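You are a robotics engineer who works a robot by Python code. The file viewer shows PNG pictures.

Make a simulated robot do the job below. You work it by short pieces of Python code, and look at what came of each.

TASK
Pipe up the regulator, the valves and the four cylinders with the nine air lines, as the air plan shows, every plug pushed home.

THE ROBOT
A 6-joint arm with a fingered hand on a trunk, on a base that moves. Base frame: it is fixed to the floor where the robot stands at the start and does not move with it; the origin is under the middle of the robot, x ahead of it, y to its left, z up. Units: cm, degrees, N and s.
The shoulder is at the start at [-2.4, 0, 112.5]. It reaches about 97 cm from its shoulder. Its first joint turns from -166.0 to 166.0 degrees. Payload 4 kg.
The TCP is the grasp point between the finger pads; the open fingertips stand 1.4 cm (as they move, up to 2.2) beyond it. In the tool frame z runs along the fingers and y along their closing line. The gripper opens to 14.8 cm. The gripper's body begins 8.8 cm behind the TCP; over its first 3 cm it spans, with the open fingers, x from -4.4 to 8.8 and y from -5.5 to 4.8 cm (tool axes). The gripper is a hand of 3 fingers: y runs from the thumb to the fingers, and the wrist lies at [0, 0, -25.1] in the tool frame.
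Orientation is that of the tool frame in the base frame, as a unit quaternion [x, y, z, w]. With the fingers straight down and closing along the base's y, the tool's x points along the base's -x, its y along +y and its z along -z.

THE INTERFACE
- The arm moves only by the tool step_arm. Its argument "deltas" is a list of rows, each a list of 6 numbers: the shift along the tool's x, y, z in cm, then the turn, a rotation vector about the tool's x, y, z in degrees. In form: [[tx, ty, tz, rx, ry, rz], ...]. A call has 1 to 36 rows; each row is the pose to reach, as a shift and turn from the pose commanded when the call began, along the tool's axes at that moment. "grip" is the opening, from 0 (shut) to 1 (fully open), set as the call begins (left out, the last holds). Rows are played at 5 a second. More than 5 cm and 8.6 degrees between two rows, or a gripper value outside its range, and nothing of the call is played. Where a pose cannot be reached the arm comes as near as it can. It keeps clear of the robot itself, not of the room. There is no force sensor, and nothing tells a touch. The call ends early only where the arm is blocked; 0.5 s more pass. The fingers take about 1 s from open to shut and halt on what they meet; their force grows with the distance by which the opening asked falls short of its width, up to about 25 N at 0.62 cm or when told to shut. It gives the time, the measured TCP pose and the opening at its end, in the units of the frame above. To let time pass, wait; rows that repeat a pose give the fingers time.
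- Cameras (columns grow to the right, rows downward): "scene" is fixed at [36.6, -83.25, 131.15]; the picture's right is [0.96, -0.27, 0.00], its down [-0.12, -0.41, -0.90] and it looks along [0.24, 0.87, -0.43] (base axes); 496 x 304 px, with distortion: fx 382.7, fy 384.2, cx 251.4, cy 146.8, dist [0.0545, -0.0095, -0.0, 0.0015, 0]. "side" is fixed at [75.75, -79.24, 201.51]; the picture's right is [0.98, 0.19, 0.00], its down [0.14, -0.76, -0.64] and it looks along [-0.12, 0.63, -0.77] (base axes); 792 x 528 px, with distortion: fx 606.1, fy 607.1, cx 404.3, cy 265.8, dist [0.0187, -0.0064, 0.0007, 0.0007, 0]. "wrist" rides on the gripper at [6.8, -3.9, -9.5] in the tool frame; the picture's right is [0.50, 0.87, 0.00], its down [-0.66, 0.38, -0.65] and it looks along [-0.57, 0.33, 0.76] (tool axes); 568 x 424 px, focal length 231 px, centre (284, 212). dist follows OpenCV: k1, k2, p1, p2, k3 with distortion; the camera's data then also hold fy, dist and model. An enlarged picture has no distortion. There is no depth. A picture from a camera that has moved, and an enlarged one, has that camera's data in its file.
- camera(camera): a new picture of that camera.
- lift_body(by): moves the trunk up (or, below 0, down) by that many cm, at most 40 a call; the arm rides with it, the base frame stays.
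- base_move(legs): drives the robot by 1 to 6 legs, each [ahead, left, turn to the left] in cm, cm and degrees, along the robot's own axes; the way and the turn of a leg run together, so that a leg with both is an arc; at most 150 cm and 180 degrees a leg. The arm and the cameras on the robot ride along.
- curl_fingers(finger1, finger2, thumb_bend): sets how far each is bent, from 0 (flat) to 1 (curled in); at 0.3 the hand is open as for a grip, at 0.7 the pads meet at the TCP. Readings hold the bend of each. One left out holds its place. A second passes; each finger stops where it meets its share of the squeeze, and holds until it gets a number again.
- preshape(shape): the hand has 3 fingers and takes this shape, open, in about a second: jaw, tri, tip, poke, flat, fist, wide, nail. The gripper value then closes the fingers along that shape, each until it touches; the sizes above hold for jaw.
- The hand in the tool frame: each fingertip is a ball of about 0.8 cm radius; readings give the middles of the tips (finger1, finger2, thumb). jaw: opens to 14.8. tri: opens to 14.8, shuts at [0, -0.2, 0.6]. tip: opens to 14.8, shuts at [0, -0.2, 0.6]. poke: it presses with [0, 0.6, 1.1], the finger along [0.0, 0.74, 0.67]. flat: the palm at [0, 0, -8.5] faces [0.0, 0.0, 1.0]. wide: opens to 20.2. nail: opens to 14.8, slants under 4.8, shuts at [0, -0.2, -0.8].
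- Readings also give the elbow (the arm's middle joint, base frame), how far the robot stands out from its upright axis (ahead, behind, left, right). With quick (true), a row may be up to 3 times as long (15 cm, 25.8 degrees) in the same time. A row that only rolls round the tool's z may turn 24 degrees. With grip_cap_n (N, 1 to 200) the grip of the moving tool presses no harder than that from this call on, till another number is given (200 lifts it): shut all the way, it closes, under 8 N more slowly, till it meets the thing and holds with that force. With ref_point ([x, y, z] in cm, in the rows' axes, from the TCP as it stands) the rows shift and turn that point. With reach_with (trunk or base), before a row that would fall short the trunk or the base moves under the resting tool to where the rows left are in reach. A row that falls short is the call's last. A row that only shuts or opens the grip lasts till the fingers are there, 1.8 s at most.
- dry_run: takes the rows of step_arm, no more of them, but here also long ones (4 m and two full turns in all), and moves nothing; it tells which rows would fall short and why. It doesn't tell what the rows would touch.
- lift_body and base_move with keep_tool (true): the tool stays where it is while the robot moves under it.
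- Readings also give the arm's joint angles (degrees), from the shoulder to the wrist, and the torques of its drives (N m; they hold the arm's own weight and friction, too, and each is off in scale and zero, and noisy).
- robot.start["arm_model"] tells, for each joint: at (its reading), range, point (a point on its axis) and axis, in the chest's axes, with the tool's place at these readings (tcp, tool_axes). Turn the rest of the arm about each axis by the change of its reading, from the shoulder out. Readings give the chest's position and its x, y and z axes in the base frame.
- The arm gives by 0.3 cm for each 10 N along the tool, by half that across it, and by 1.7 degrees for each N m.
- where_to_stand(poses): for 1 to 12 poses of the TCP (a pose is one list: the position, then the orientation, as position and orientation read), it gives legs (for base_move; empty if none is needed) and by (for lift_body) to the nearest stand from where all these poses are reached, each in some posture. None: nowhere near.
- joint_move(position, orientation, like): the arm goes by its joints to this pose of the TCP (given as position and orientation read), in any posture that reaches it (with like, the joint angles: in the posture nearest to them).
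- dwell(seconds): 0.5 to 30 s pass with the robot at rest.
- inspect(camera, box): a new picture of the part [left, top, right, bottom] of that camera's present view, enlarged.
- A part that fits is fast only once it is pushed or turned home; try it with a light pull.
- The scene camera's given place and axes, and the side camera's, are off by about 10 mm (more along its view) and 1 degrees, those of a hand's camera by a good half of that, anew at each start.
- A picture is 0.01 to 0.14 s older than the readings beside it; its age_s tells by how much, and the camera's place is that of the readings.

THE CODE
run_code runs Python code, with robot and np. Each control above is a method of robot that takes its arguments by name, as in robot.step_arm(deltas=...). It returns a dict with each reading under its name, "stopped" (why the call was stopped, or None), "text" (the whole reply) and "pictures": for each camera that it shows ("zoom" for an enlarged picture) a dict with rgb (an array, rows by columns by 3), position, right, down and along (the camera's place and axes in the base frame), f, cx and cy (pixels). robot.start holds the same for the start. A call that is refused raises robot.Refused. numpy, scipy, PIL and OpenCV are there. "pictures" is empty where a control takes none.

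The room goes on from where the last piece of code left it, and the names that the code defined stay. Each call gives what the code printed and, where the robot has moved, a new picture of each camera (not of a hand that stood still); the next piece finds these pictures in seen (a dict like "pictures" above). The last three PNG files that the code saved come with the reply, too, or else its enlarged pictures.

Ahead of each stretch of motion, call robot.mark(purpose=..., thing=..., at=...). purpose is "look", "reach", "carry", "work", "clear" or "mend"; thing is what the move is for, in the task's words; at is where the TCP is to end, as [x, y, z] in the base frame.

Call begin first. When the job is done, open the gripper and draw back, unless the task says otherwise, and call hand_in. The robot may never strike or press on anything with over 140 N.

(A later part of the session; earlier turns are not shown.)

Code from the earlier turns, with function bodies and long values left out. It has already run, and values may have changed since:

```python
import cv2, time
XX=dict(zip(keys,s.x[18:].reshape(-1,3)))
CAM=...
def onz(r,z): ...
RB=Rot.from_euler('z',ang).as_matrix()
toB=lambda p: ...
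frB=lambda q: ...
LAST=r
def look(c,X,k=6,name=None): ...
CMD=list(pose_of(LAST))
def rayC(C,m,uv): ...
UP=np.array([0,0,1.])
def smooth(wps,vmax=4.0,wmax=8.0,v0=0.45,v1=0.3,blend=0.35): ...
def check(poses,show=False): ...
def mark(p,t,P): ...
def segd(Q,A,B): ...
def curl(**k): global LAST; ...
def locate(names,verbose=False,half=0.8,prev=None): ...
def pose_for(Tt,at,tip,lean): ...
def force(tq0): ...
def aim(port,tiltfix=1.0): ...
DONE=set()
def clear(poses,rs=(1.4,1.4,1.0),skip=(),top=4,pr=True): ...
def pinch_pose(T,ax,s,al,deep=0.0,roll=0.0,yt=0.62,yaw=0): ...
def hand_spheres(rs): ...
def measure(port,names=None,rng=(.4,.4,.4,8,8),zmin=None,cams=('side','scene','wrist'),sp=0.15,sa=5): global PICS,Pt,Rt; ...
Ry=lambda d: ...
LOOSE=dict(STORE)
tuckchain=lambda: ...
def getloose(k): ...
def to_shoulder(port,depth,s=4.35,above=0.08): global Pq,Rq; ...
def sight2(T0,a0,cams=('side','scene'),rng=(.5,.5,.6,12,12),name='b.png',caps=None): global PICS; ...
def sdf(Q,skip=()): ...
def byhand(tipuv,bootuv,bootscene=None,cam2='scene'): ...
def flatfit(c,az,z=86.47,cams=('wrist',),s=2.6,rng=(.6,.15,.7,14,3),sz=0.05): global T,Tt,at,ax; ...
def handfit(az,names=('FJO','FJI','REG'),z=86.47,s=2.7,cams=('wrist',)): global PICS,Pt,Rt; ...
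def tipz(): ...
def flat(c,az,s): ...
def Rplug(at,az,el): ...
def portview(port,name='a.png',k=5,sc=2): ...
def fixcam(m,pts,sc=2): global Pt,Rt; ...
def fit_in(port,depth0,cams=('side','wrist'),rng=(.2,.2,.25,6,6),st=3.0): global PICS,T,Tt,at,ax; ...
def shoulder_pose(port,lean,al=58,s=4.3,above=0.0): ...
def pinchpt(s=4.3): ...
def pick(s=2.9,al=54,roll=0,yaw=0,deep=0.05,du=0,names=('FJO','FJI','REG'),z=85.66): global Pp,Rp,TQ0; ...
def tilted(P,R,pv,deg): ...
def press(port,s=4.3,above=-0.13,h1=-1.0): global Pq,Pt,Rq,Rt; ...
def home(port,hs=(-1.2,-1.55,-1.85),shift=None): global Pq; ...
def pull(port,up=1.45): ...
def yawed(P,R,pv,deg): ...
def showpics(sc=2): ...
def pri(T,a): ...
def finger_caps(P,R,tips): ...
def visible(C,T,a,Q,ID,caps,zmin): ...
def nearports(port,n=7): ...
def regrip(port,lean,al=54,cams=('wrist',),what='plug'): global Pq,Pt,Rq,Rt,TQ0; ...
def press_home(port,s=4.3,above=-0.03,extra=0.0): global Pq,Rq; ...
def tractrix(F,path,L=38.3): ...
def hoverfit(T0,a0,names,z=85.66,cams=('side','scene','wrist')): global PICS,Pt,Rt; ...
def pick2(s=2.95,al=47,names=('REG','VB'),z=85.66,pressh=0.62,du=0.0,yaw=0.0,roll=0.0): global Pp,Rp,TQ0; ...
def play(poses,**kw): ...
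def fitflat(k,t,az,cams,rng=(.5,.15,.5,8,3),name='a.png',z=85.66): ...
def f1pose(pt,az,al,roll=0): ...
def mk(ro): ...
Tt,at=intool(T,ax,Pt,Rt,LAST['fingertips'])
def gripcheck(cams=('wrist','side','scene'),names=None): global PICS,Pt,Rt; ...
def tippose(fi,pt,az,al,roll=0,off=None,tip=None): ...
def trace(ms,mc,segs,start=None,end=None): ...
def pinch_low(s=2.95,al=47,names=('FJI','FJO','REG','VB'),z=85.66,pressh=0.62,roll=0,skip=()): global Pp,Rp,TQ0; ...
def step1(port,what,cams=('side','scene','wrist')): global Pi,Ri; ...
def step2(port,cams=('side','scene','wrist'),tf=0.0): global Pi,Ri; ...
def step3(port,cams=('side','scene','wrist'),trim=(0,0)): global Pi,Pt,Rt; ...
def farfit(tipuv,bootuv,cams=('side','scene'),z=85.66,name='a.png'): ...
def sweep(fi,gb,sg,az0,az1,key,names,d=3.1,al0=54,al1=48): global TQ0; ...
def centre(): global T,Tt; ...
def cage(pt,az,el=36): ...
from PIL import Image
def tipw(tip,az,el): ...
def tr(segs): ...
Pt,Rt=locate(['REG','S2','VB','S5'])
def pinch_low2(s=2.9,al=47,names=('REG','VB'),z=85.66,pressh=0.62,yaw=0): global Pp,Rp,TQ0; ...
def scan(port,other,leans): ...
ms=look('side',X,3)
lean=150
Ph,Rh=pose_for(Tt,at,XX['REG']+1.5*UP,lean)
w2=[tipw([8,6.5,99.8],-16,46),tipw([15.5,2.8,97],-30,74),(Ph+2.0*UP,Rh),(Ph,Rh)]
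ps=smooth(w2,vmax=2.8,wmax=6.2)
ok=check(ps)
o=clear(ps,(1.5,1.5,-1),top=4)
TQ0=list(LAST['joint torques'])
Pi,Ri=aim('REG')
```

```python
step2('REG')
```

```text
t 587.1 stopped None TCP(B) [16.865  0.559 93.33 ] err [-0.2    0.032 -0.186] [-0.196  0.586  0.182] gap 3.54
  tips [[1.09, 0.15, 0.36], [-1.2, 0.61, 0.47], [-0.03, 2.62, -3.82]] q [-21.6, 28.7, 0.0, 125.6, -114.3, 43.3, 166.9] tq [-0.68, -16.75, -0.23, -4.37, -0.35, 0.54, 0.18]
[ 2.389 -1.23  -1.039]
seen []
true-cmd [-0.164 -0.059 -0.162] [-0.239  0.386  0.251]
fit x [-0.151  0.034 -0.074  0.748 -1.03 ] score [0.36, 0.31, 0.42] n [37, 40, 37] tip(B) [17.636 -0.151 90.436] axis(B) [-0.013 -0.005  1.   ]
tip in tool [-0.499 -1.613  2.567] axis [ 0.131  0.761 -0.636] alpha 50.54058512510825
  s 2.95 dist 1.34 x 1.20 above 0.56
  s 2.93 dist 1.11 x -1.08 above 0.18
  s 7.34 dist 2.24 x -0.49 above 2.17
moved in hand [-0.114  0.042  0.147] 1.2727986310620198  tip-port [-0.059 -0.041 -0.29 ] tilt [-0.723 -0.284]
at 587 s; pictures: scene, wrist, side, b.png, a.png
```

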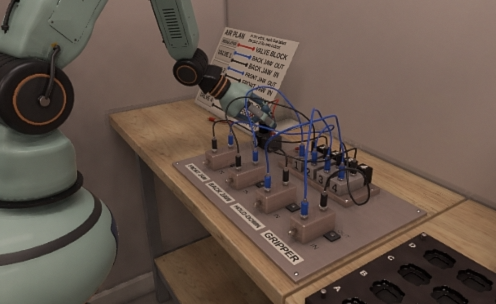

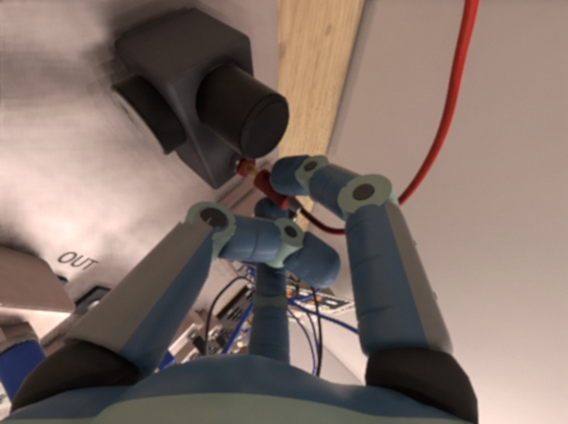

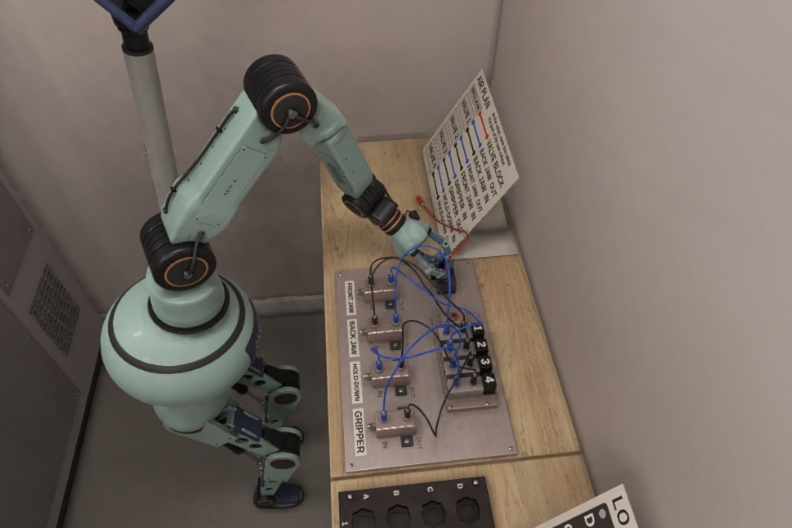

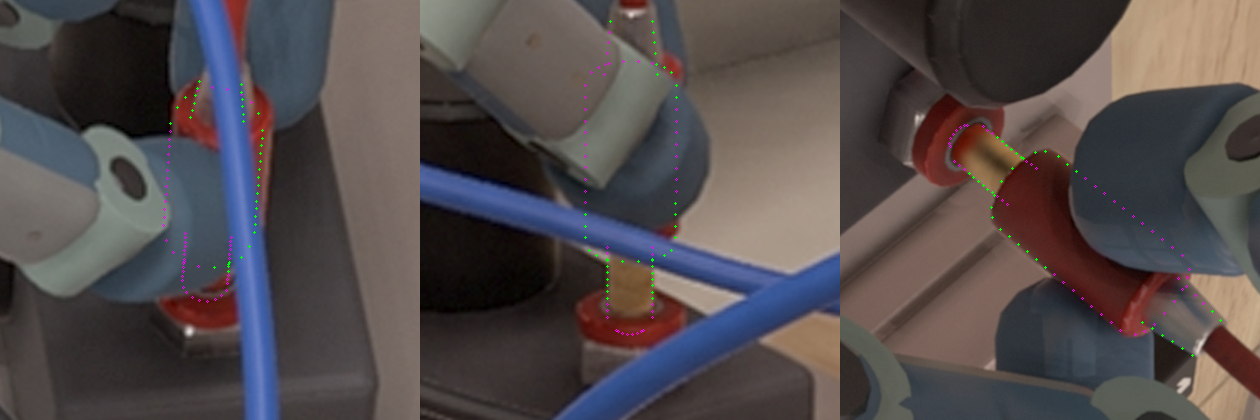

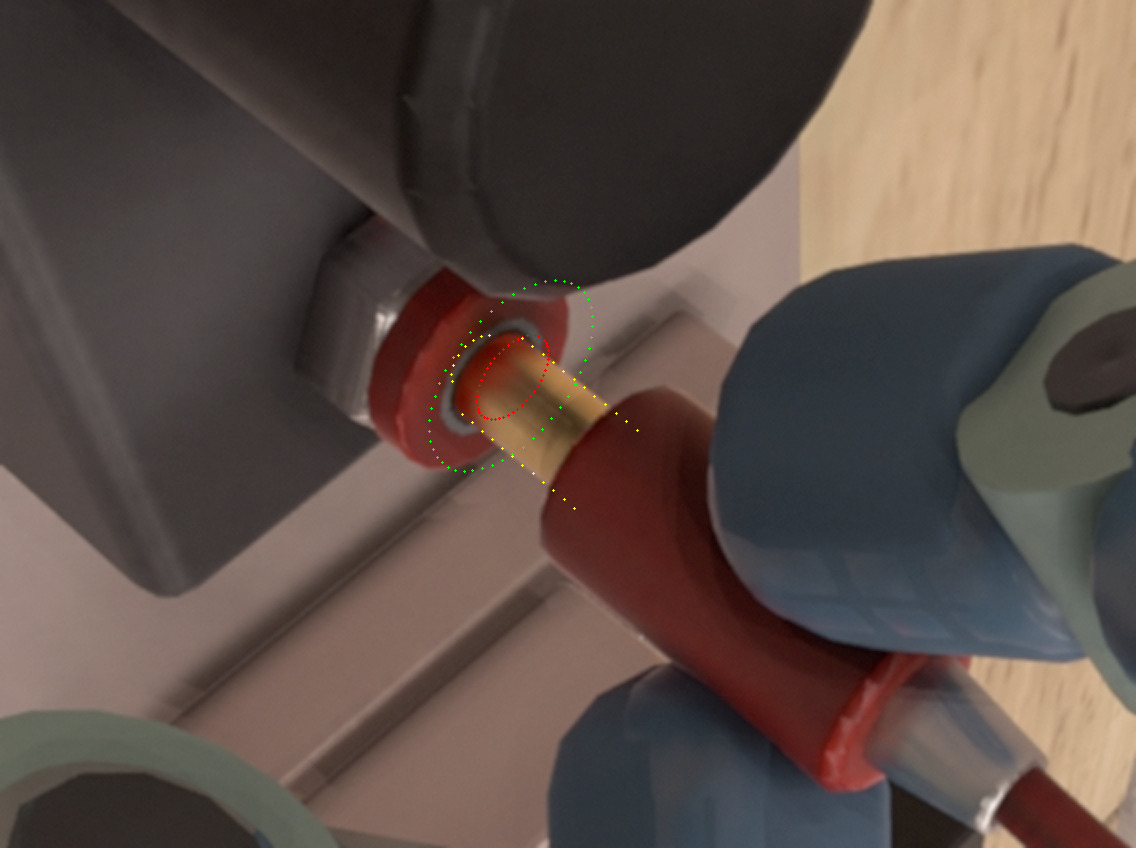

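```python
play([(Pi+UP*h,Ri) for h in (-0.35,-0.6,-0.78)]);print(force(TQ0))
Pt,Rt=locate(nearports('REG'));T=Pt+Rt@Tt;ax=Rt@at;m=portview('REG')
```

```text
t 587.9 stopped None TCP(B) [16.794  0.602 92.99 ] err [-0.27   0.075  0.104] [-0.212  0.315  0.131] gap 3.49
  tips [[1.1, 0.31, 0.46], [-1.12, 0.7, 0.46], [-0.03, 2.62, -3.82]] q [-21.6, 29.4, 0.0, 125.6, -115.1, 43.7, 167.9] tq [-0.8, -14.73, 0.02, -3.48, -0.04, -0.05, 0.13]
[ 2.819 -1.006  2.246]
seen []
true-cmd [-0.094 -0.109  0.309] [-0.297  0.261  0.205]
at 588 s; pictures: scene, wrist, side, a.png
```

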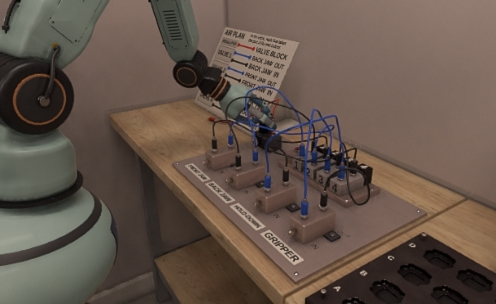

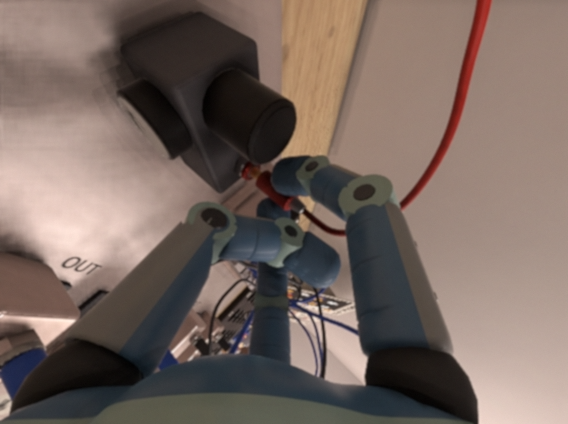

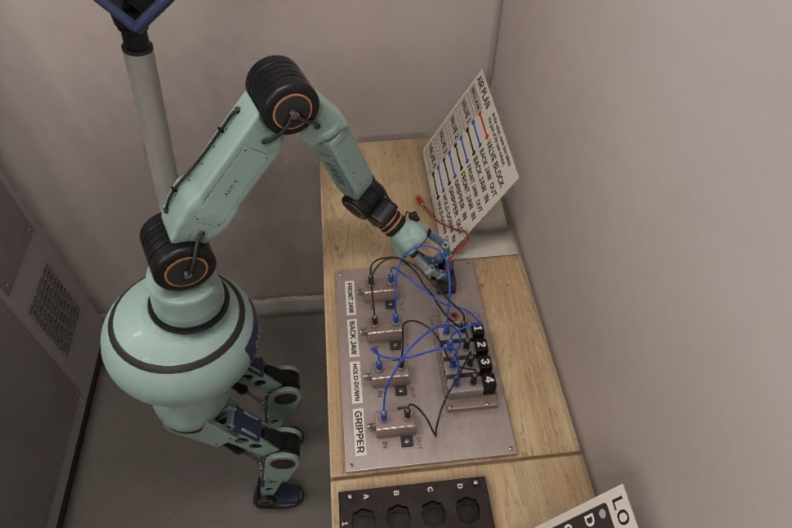

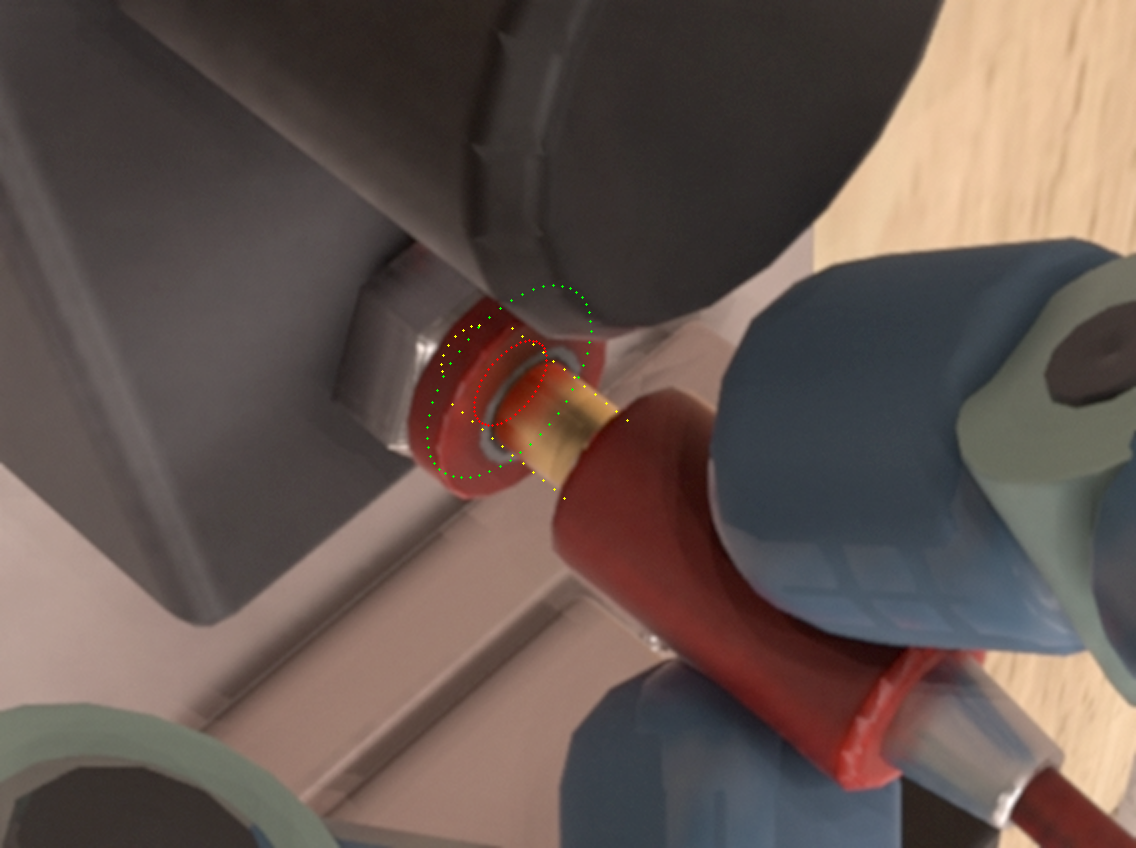

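```python
fixcam(m,{'REG':(530,405)});fit_in('REG',0.55,cams=('scene','wrist'))
dep=XX['REG'][2]-T[2];assert 0.4<dep<0.7
regrip('REG',lean,53,('side','scene','wrist'),'red line, first plug');m=portview('REG')
```

```text
{'REG': array([-0.044, -0.051])} true-cmd [-0.096 -0.029  0.155]
fit x [ 0.001  0.008  0.129 -0.482  0.388] score [0.31, 0.39] n [39, 40] tip(B) [17.695 -0.098 90.305] axis(B) [ 0.007 -0.008  1.   ]
tip in tool [-0.461 -1.493  2.435] axis [ 0.14   0.772 -0.619] alpha 51.72245414711855
  s 2.83 dist 1.25 x 1.16 above 0.41
  s 2.83 dist 1.08 x -1.05 above 0.17
  s 7.11 dist 2.38 x -0.56 above 2.28
tip-port [ 0.     0.012 -0.421] tilt [ 0.388 -0.482]
rows 4 ik err 0.00 min [ -22.   28.    0.  125. -115.   44.  156.] max [ -21.   29.    0.  125. -113.   45.  165.] end [ -22.   28.    0.  125. -113.   45.  156.]
clear: f1dT-knob 1.11 @0 | f2dT-reg 2.92 @0 | thm-gauge 3.43 @0
t 588.8 None bend [0.64, 0.64, 1.0] tips [[1.74, 0.84, 0.53], [-1.71, 0.97, 0.58], [0.0, 2.67, -3.67]] err [-0.287 -0.014  0.064] tq [-0.14, -17.4, -0.05, -4.81, -0.27, 0.56, 0.1]
t 590.1 stopped None TCP(B) [17.17   0.225 94.37 ] err [-0.131  0.03  -0.096] [-0.043  0.392  0.087] gap 3.24
  tips [[1.61, 1.07, 0.6], [-1.71, 0.97, 0.58], [0.05, 2.73, -3.39]] q [-22.1, 28.3, 0.0, 125.1, -112.1, 45.1, 155.3] tq [-0.42, -16.67, -0.07, -4.96, -0.3, 0.66, 0.15]
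seen []
true-cmd [-0.084 -0.15  -0.048] [0.001 0.421 0.063]
fit x [-0.063 -0.059  0.052 -0.201  0.39 ] score [0.33, 0.42, 0.42] n [22, 48, 64] tip(B) [17.628 -0.169 90.357] axis(B) [ 0.007 -0.004  1.   ]
tip in tool [ 0.035 -2.946  2.833] axis [-0.003  0.799 -0.601] alpha 53.07323270428373
  s 4.55 dist 1.71 x 1.59 above -0.63
  s 4.49 dist 1.82 x -1.73 above -0.55
  s 8.28 dist 1.56 x 0.04 above 1.56
tip-port [-0.067 -0.059 -0.369] tilt [ 0.39  -0.201]
pinch point: s 4.20 above -0.24 side -0.02
at 590 s; pictures: scene, wrist, side, b.png, a.png
```

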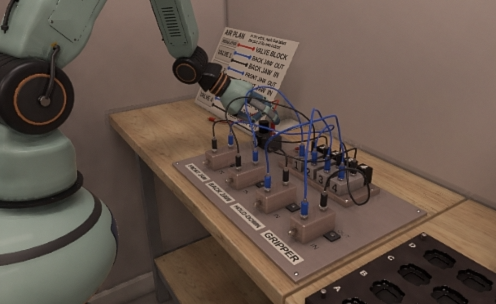

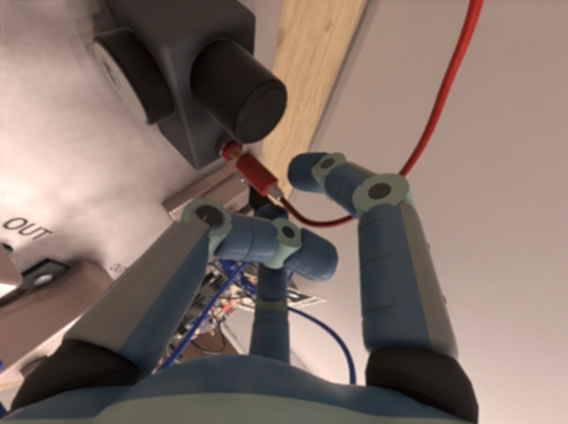

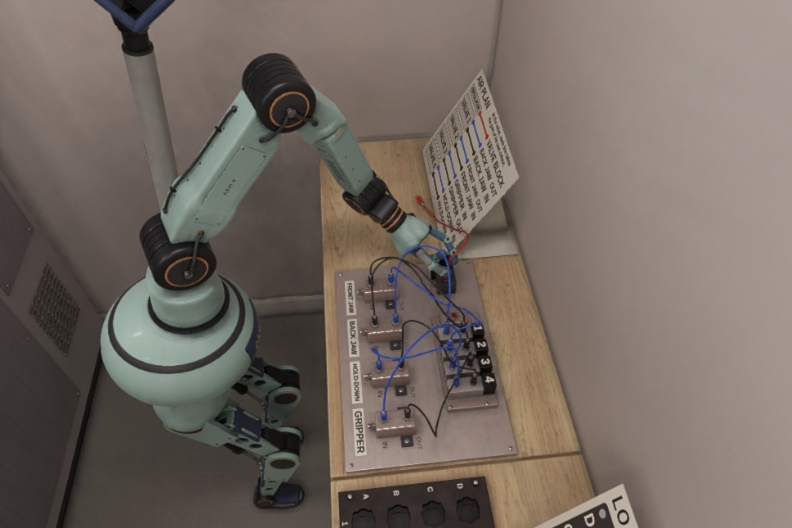

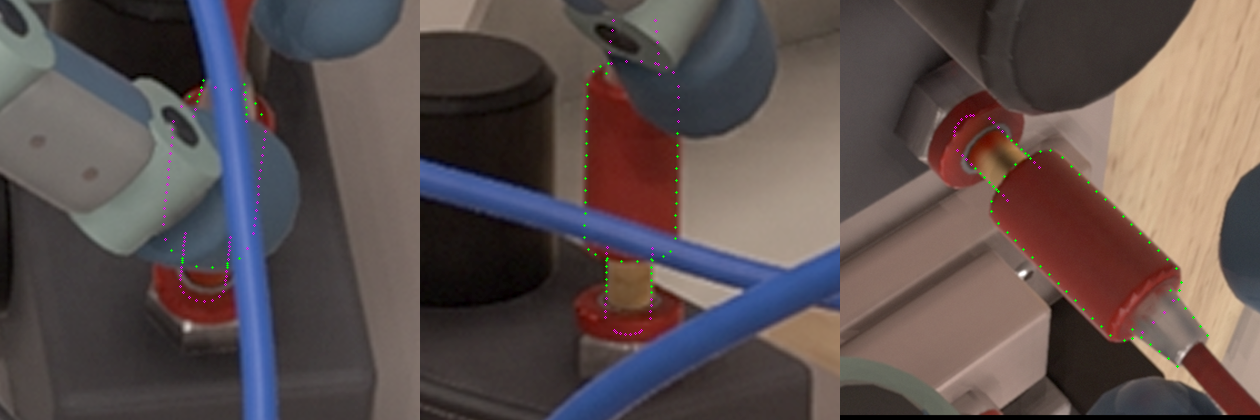

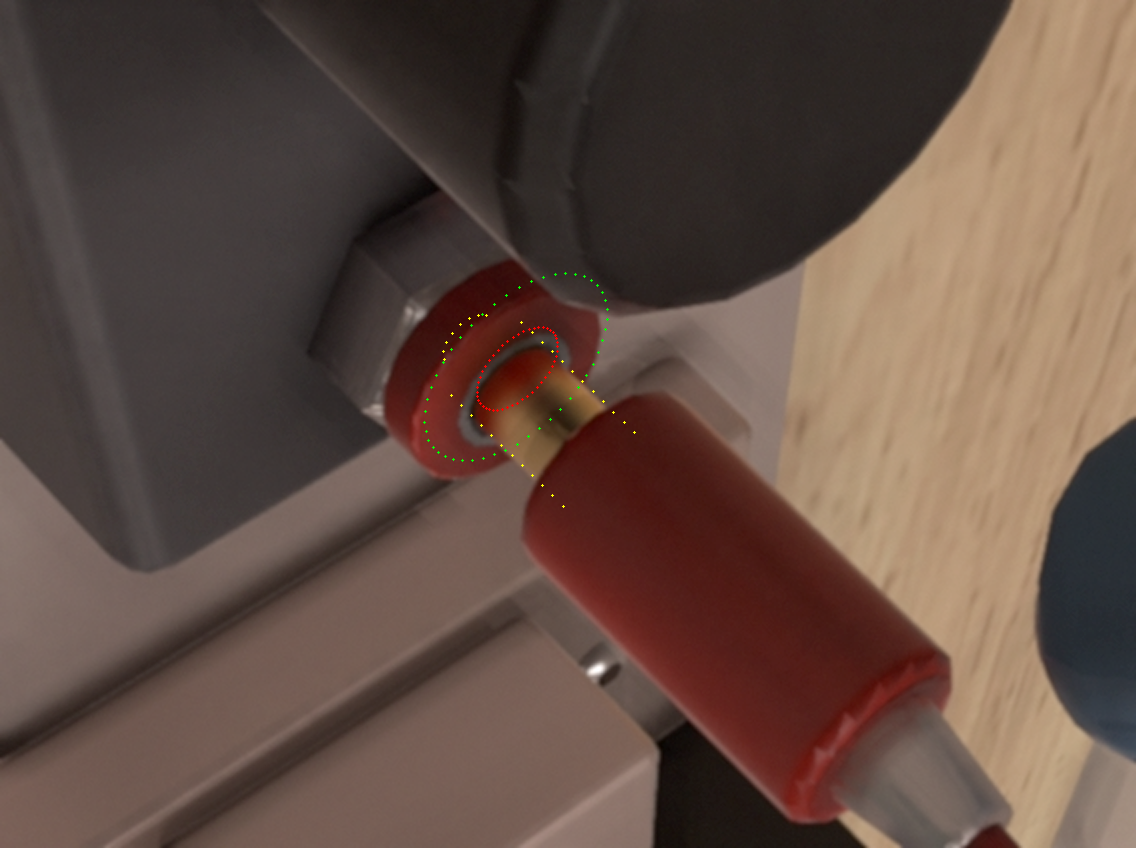

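```python
fixcam(m,{'REG':(515,388)});fit_in('REG',0.42,cams=('scene','wrist'),st=2.0);pinchpt()
assert abs(T[2]-XX['REG'][2]+0.45)<0.2
press_home('REG',s=4.25,above=-0.16)
```

```text
{'REG': array([ 0.009, -0.046])} true-cmd [-0.019 -0.08  -0.103]
fit x [ 0.     0.001 -0.004  0.309  0.394] score [0.43, 0.43] n [48, 62] tip(B) [17.688 -0.116 90.302] axis(B) [0.007 0.005 1.   ]
tip in tool [ 0.016 -2.944  2.837] axis [ 0.005  0.797 -0.604] alpha 52.816016123561894
  s 4.56 dist 1.70 x 1.57 above -0.64
  s 4.47 dist 1.84 x -1.75 above -0.57
  s 8.28 dist 1.53 x -0.01 above 1.53
tip-port [-0.007 -0.006 -0.424] tilt [0.394 0.309]
pinch point: s 4.20 above -0.25 side -0.04
t 591.2 None bend [0.71, 0.71, 1.0] tips [[0.82, 0.07, 0.24], [-0.79, 0.13, 0.24], [-0.01, 2.71, -3.88]] err [-0.061  0.019 -0.026] tq [-0.41, -14.58, -0.13, -3.44, -0.05, -0.04, 0.06]
t 592.8 stopped None TCP(B) [17.029  0.174 93.07 ] err [-0.256 -0.009  0.55 ] [-0.123 -0.246 -0.089] gap 3.03
  tips [[0.78, 0.78, 0.35], [-0.81, 0.77, 0.26], [0.0, 2.71, -3.75]] q [-22.0, 30.5, 0.0, 124.9, -114.4, 46.4, 158.4] tq [-0.94, -7.0, -0.07, 1.7, 0.97, -3.06, 0.18]
F [ 4.711 -1.091 17.196]
at 593 s; pictures: scene, wrist, side, b.png, a.png
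```

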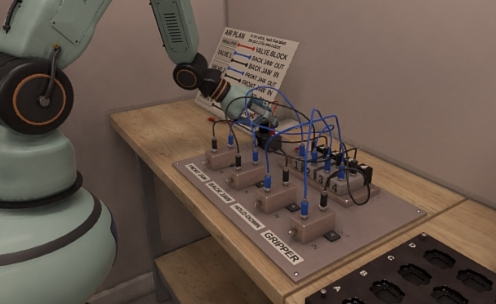

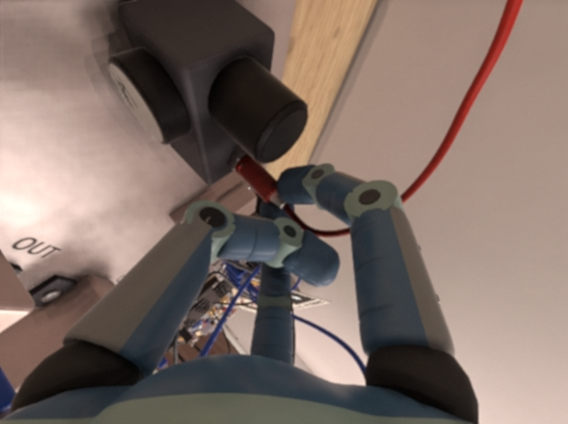

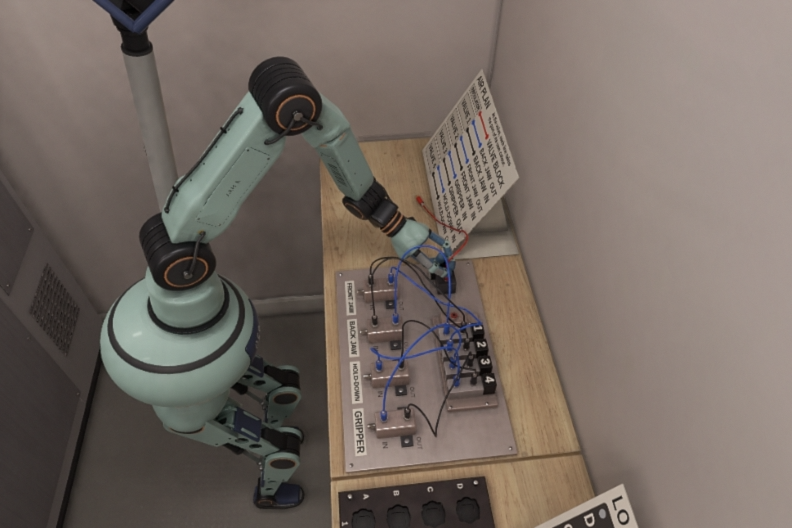

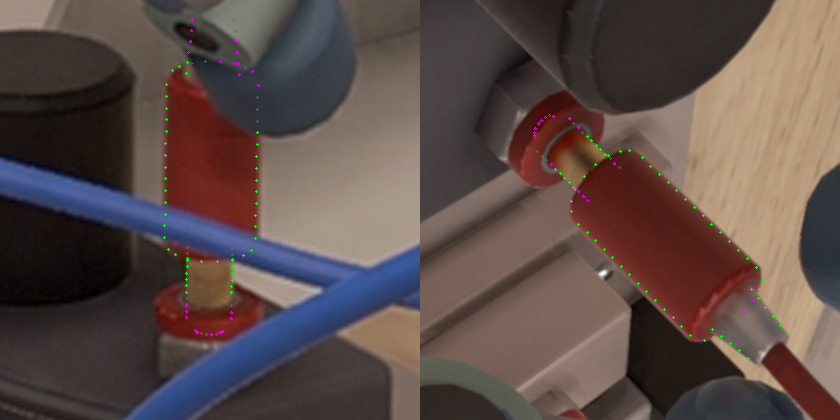

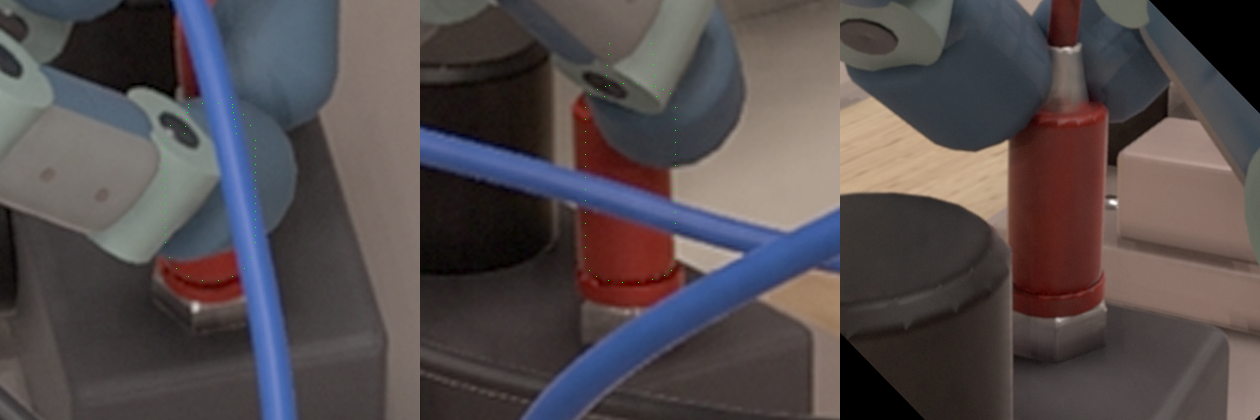

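```python
pull('REG',1.5)
X=frB([17,24,88]);ms=look('side',X,4.5);mc=look('scene',X,4)
Image.fromarray((255*(ms['rgb']/255.)**0.8).astype('u1')).save('a.png');Image.fromarray(cv2.resize((255*(mc['rgb']/255.)**0.8).astype('u1'),None,fx=2,fy=2,interpolation=cv2.INTER_CUBIC)).save('c.png')
```

```text
t 593.8 stopped None TCP(B) [17.484 -0.048 93.82 ] err [-0.018 -0.107 -0.2  ] [0.062 0.543 0.015] gap 3.15
  tips [[0.81, 0.1, 0.21], [-0.79, 0.12, 0.26], [0.0, 2.72, -3.51]] q [-21.5, 29.2, 0.0, 124.7, -113.2, 45.1, 156.1] tq [-1.19, -18.64, -0.36, -4.64, -0.2, 1.12, 0.11]
F [ 4.24  -0.991 -5.025]
at 594 s; pictures: scene, wrist, side, b.png, a.png, c.png
```

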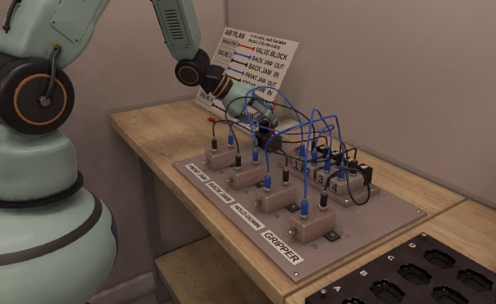

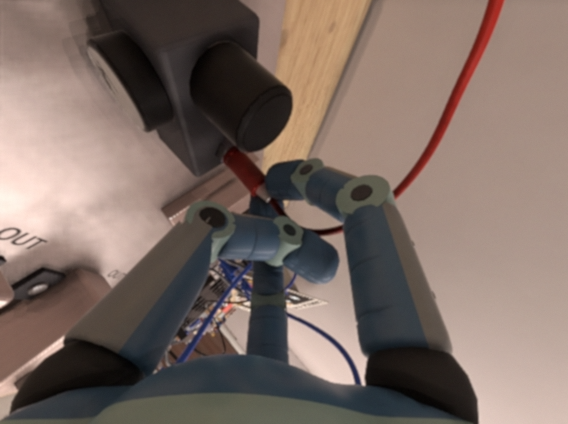

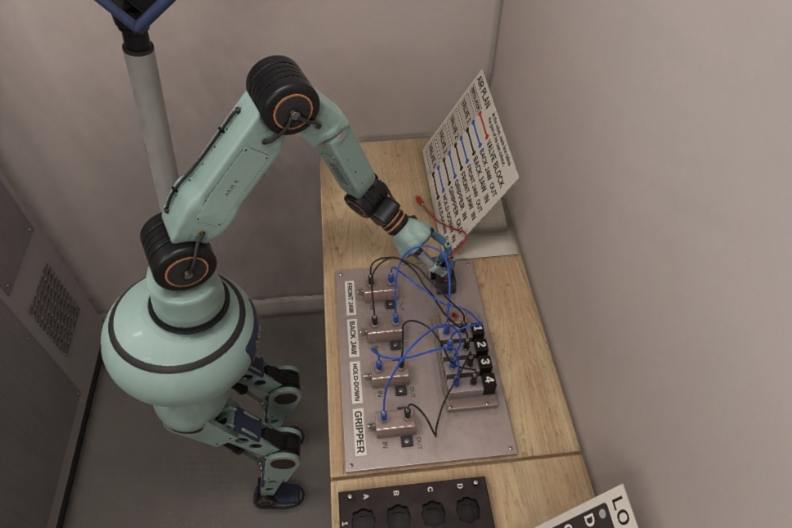

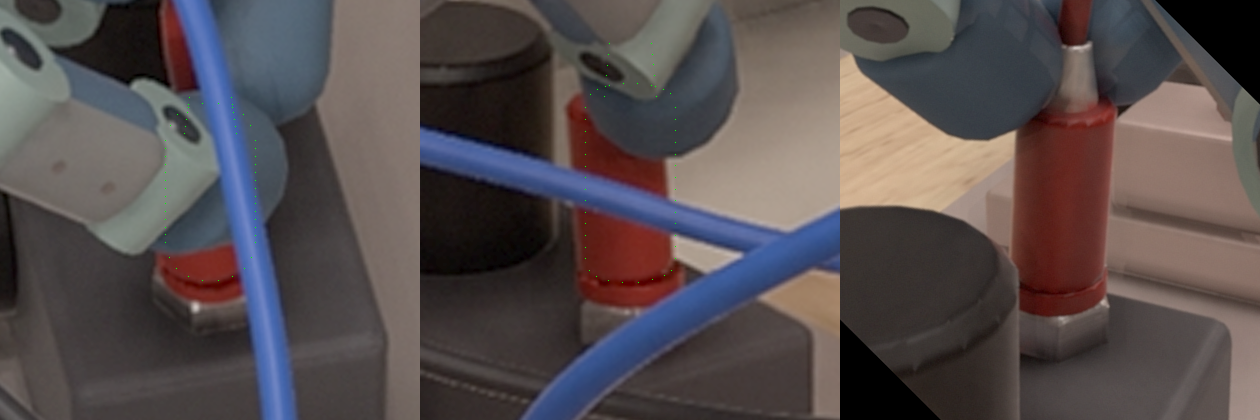

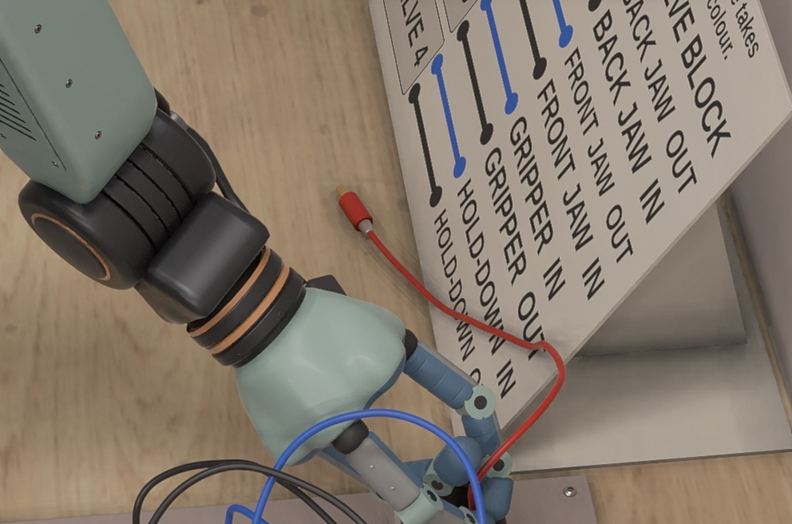

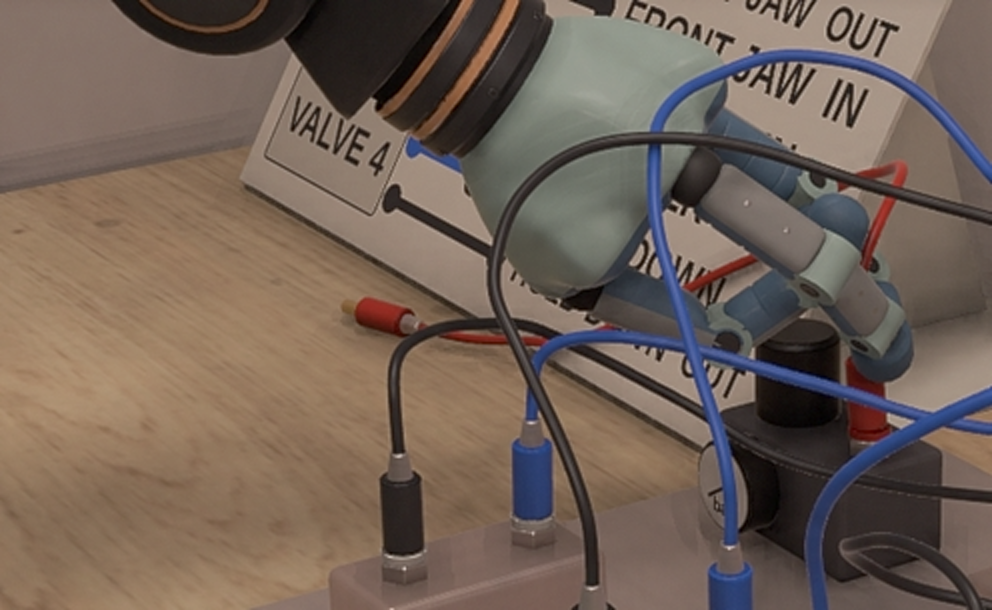

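```python
DONE.add('REG')
mark('clear','red line, first plug',CMD[0]-3*CMD[1][:,2])
curl(finger1=0.652,finger2=0.652)
X=frB([17,24,88]);ms=look('side',X,4.5);mc=look('scene',X,4)
Image.fromarray(cv2.resize((255*(ms['rgb']/255.)**0.8).astype('u1'),None,fx=2,fy=2,interpolation=cv2.INTER_CUBIC)).save('b.png');Image.fromarray(cv2.resize((255*(mc['rgb']/255.)**0.8).astype('u1'),None,fx=2,fy=2,interpolation=cv2.INTER_CUBIC)).save('c.png')
PICS={'side':ms,'scene':mc}
Tf,af=farfit((340,186),(369,232))
print('az   '+'  '.join('%5.1f'%u for u in (15.5,14,13,12,11,10,9,8)))
for az in (-50,-60,-70,-80,-90,-100,-110,-120):
    row=[]
    for u in (15.5,14,13,12,11,10,9,8):
        Pp_,Rp_=pinch_pose(*flat(frB([u,30.5,85.66]),az,2.9),2.9,47,0,0,0.65,0);o=clear([(Pp_,Rp_)],(1.8,1.8,-1),top=1,skip=('table','loose','board'),pr=False);row.append('%5.1f'%o[0][1][0])
    print(az,'  '.join(row),o[0][1][1],o[0][0])
```

```text
t 594.9 None bend [0.65, 0.65, 0.98] tips [[1.51, 0.78, 0.61], [-1.45, 0.94, 0.51], [0.0, 2.72, -3.51]] err [-0.228 -0.074 -0.04 ] tq [-0.65, -17.24, -0.24, -4.84, -0.28, 0.58, 0.08]
[14.737 32.995 85.66 ] [15.997 28.849 85.66 ] -73.10619175643659
fit x [ 0.05  -0.     0.135 -1.761  0.166] score [0.4, 0.44] n [76, 76] tip(B) [14.674 32.904 85.656] axis(B) [ 0.32  -0.947  0.003]
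az    15.5   14.0   13.0   12.0   11.0   10.0    9.0    8.0
-50  -3.0   -1.7   -0.8    0.0    0.9    1.8    2.6    3.5 wrist-25 sign
-60  -1.3   -0.8    0.1    1.0    1.8    2.7    3.6    4.4 f1m sign
-70  -1.2   -0.4    0.4    1.3    2.2    3.0    3.9    4.8 f1m sign
-80  -1.2    0.1    0.9    1.8    2.7    3.5    4.4    5.3 f1m sign
-90  -0.6    0.7    1.5    2.4    3.3    4.1    5.0    5.9 f1m sign
-100  -0.2    1.1    2.0    2.9    3.9    4.8    5.7    6.7 f1m sign
-110   0.2    1.5    2.5    3.5    4.4    5.4    6.4    7.4 f1m sign
-120   0.6    2.0    3.0    4.0    4.9    5.9    6.9    7.9 f1d sign
at 595 s; pictures: scene, wrist, side, b.png, c.png, a.png
```

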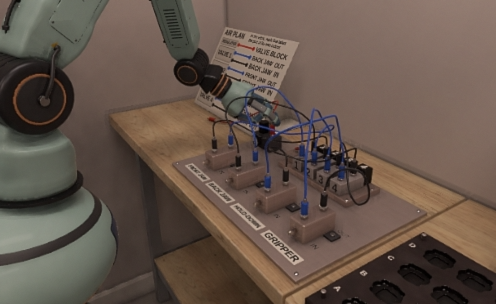

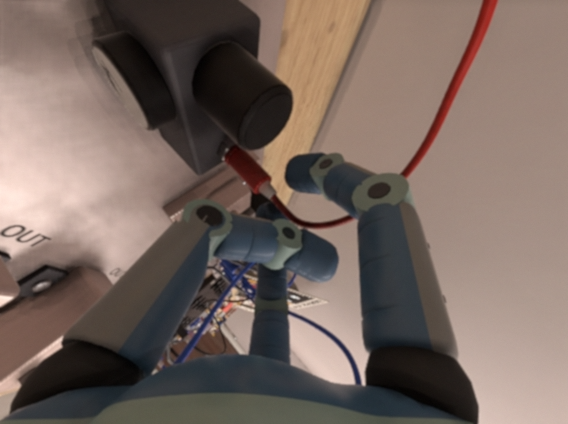

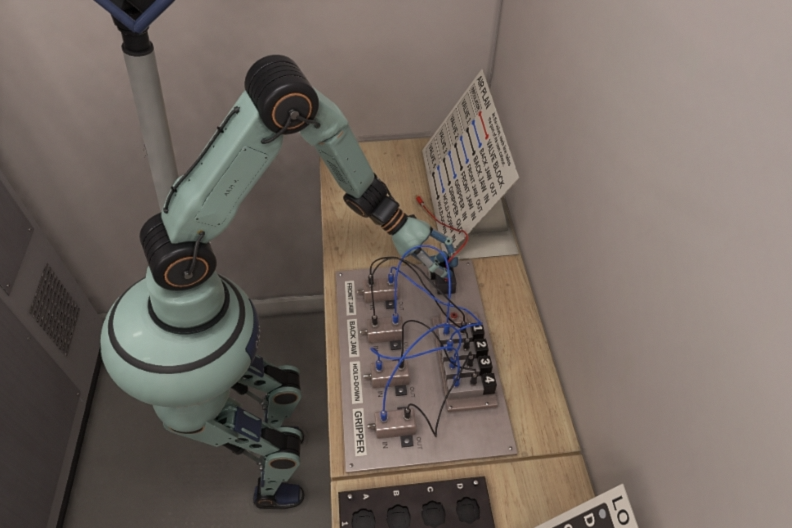

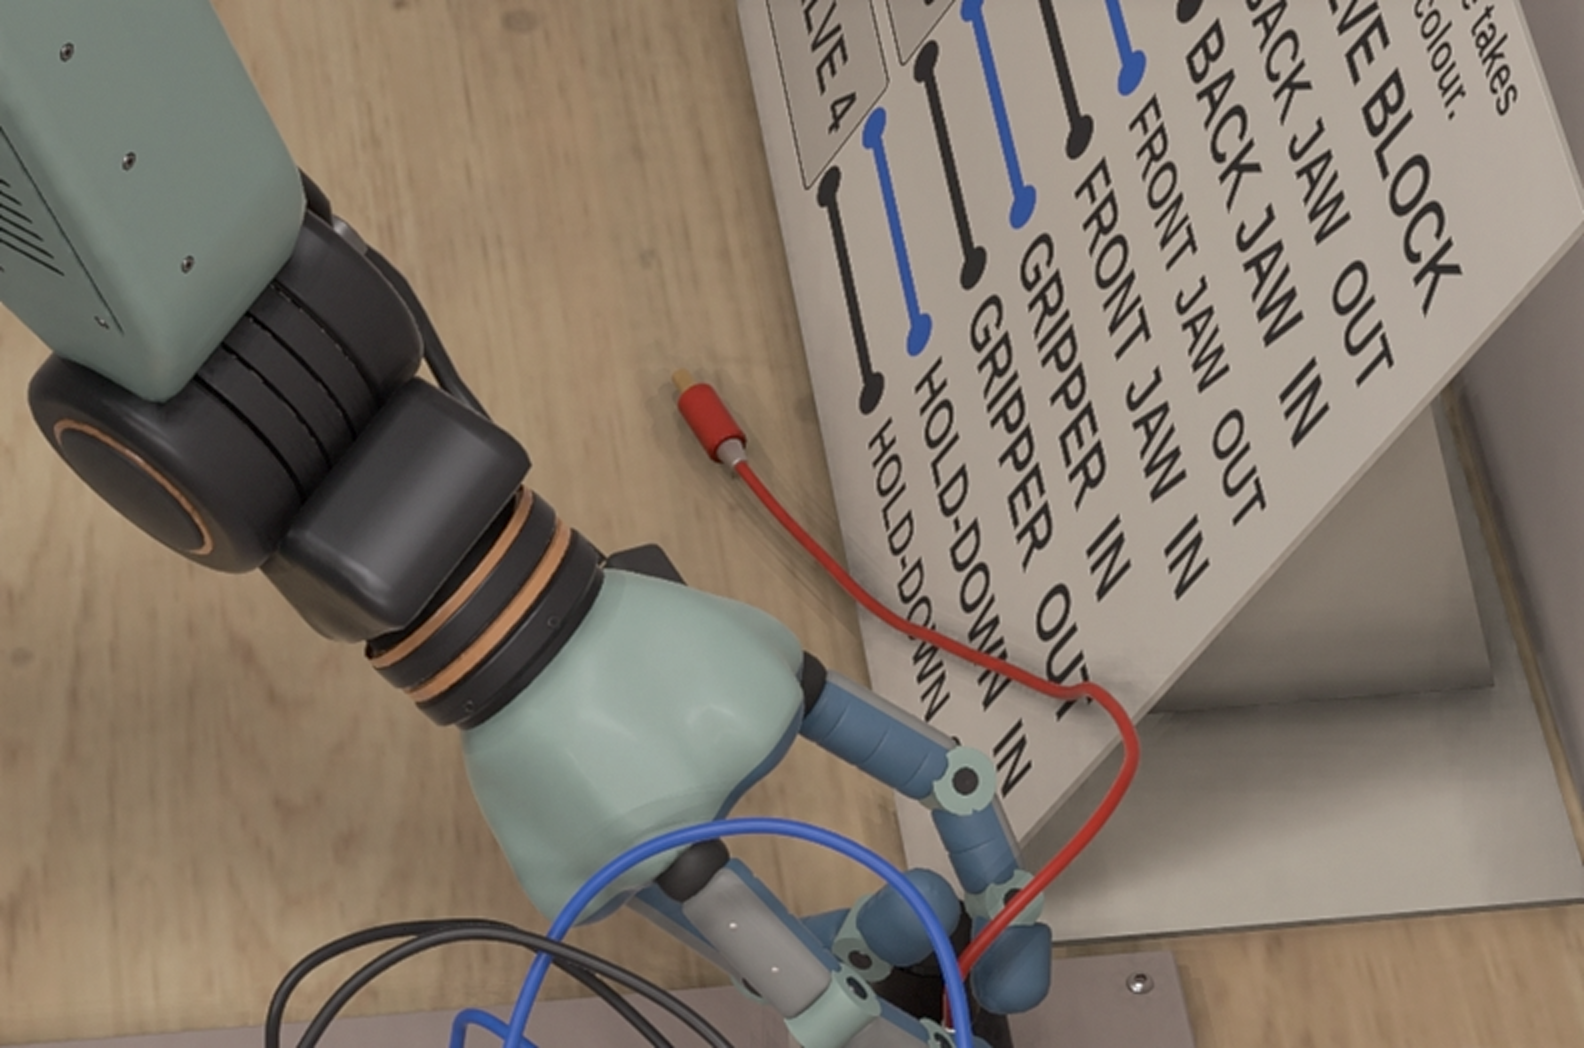

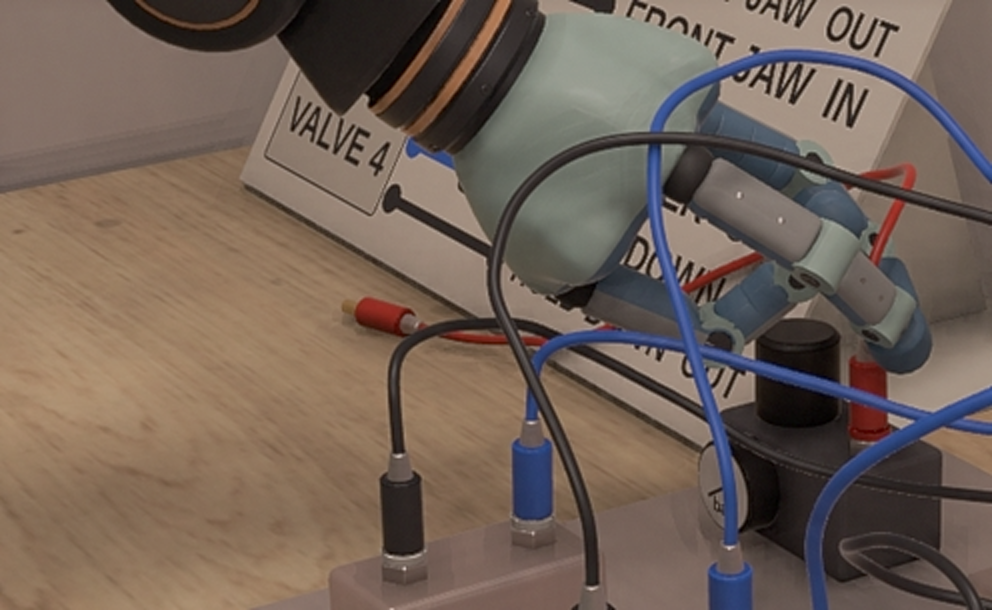

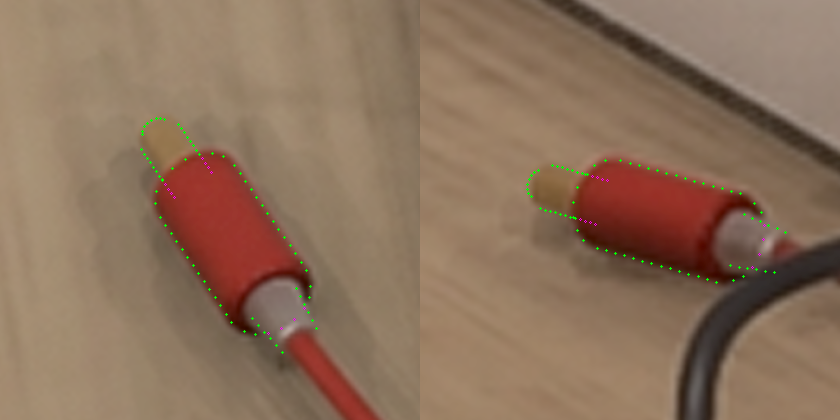

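```python
LOOSE['red2']=(toB(Tf),af@RB)
t_,a_=LOOSE['red2'];n_=np.array([-a_[1],a_[0],0]);print(t_,a_,n_)
res=[]
for s in (2.9,3.3):
 for az in (-95,-100,-105,-110,-115,-120):
  for al in (50,55,60,66):
    for ro in (-10,-5,0,5,10):
        g=t_+s*a_+1.3*n_;g[2]=86.4
        P,R=tippose(0,frB(g),az,al,ro,np.zeros(3))
        o=dict(clear([(P,R)],(1.5,1.5,-1),top=9,pr=False))
        f2=toB(P+R@[-1.5,.85,.6]);d2=min(segd(f2[None],t_+1.6*a_,t_+3.2*a_)[0]-0.62,segd(f2[None],t_+.3*a_,t_+4.3*a_)[0]-0.32)-0.85
        res.append((round(min(o['sign'][0]-0.3,d2+0.1,o['table'][0]-0.2),2),s,az,al,ro,round(o['sign'][0],2),o['sign'][1],round(d2,2),round(o['table'][0],2)))
res.sort(reverse=True)
for r in res[:20]: print(r)
print([r for r in res if r[4]==0][:8])
```

```text
[14.674 32.904 85.656] [ 0.32  -0.947  0.003] [0.947 0.32  0.   ]
(np.float64(0.32), 2.9, -120, 50, 10, np.float64(0.8), 'cam', np.float64(0.22), np.float64(0.63))
(np.float64(0.26), 3.3, -95, 66, 0, np.float64(0.64), 'f1d', np.float64(0.16), np.float64(0.58))
(np.float64(0.26), 3.3, -95, 60, 0, np.float64(0.56), 'f1m', np.float64(0.16), np.float64(0.59))
(np.float64(0.26), 2.9, -95, 66, 0, np.float64(0.75), 'f1d', np.float64(0.16), np.float64(0.58))
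(np.float64(0.26), 2.9, -95, 60, 0, np.float64(0.68), 'f1m', np.float64(0.16), np.float64(0.59))
(np.float64(0.26), 2.9, -95, 55, 0, np.float64(0.6), 'f1m', np.float64(0.16), np.float64(0.59))
(np.float64(0.22), 2.9, -95, 50, 0, np.float64(0.52), 'f1m', np.float64(0.16), np.float64(0.6))
(np.float64(0.22), 2.9, -105, 50, 5, np.float64(0.59), 'cam', np.float64(0.12), np.float64(0.61))
(np.float64(0.19), 3.3, -95, 55, 0, np.float64(0.49), 'f1m', np.float64(0.16), np.float64(0.59))
(np.float64(0.18), 3.3, -105, 50, 5, np.float64(0.48), 'cam', np.float64(0.08), np.float64(0.61))
(np.float64(0.18), 2.9, -110, 60, 5, np.float64(0.51), 'cam', np.float64(0.08), np.float64(0.6))
(np.float64(0.18), 2.9, -110, 55, 5, np.float64(0.76), 'cam', np.float64(0.08), np.float64(0.61))
(np.float64(0.18), 2.9, -110, 50, 5, np.float64(0.87), 'f1d', np.float64(0.08), np.float64(0.61))
(np.float64(0.16), 2.9, -100, 66, 0, np.float64(0.86), 'f1d', np.float64(0.06), np.float64(0.58))
(np.float64(0.16), 2.9, -100, 60, 0, np.float64(0.8), 'f1d', np.float64(0.06), np.float64(0.59))
(np.float64(0.16), 2.9, -100, 55, 0, np.float64(0.75), 'f1d', np.float64(0.06), np.float64(0.59))
(np.float64(0.16), 2.9, -100, 50, 0, np.float64(0.69), 'f1m', np.float64(0.06), np.float64(0.6))
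(np.float64(0.16), 2.9, -105, 55, 5, np.float64(0.46), 'cam', np.float64(0.12), np.float64(0.61))
(np.float64(0.16), 2.9, -115, 60, 5, np.float64(0.78), 'cam', np.float64(0.06), np.float64(0.6))
(np.float64(0.16), 2.9, -115, 55, 5, np.float64(1.04), 'f1d', np.float64(0.06), np.float64(0.61))
[(np.float64(0.26), 3.3, -95, 66, 0, np.float64(0.64), 'f1d', np.float64(0.16), np.float64(0.58)), (np.float64(0.26), 3.3, -95, 60, 0, np.float64(0.56), 'f1m', np.float64(0.16), np.float64(0.59)), (np.float64(0.26), 2.9, -95, 66, 0, np.float64(0.75), 'f1d', np.float64(0.16), np.float64(0.58)), (np.float64(0.26), 2.9, -95, 60, 0, np.float64(0.68), 'f1m', np.float64(0.16), np.float64(0.59)), (np.float64(0.26), 2.9, -95, 55, 0, np.float64(0.6), 'f1m', np.float64(0.16), np.float64(0.59)), (np.float64(0.22), 2.9, -95, 50, 0, np.float64(0.52), 'f1m', np.float64(0.16), np.float64(0.6)), (np.float64(0.19), 3.3, -95, 55, 0, np.float64(0.49), 'f1m', np.float64(0.16), np.float64(0.59)), (np.float64(0.16), 2.9, -100, 66, 0, np.float64(0.86), 'f1d', np.float64(0.06), np.float64(0.58))]
at 595 s; pictures: none, as the robot has not moved
```

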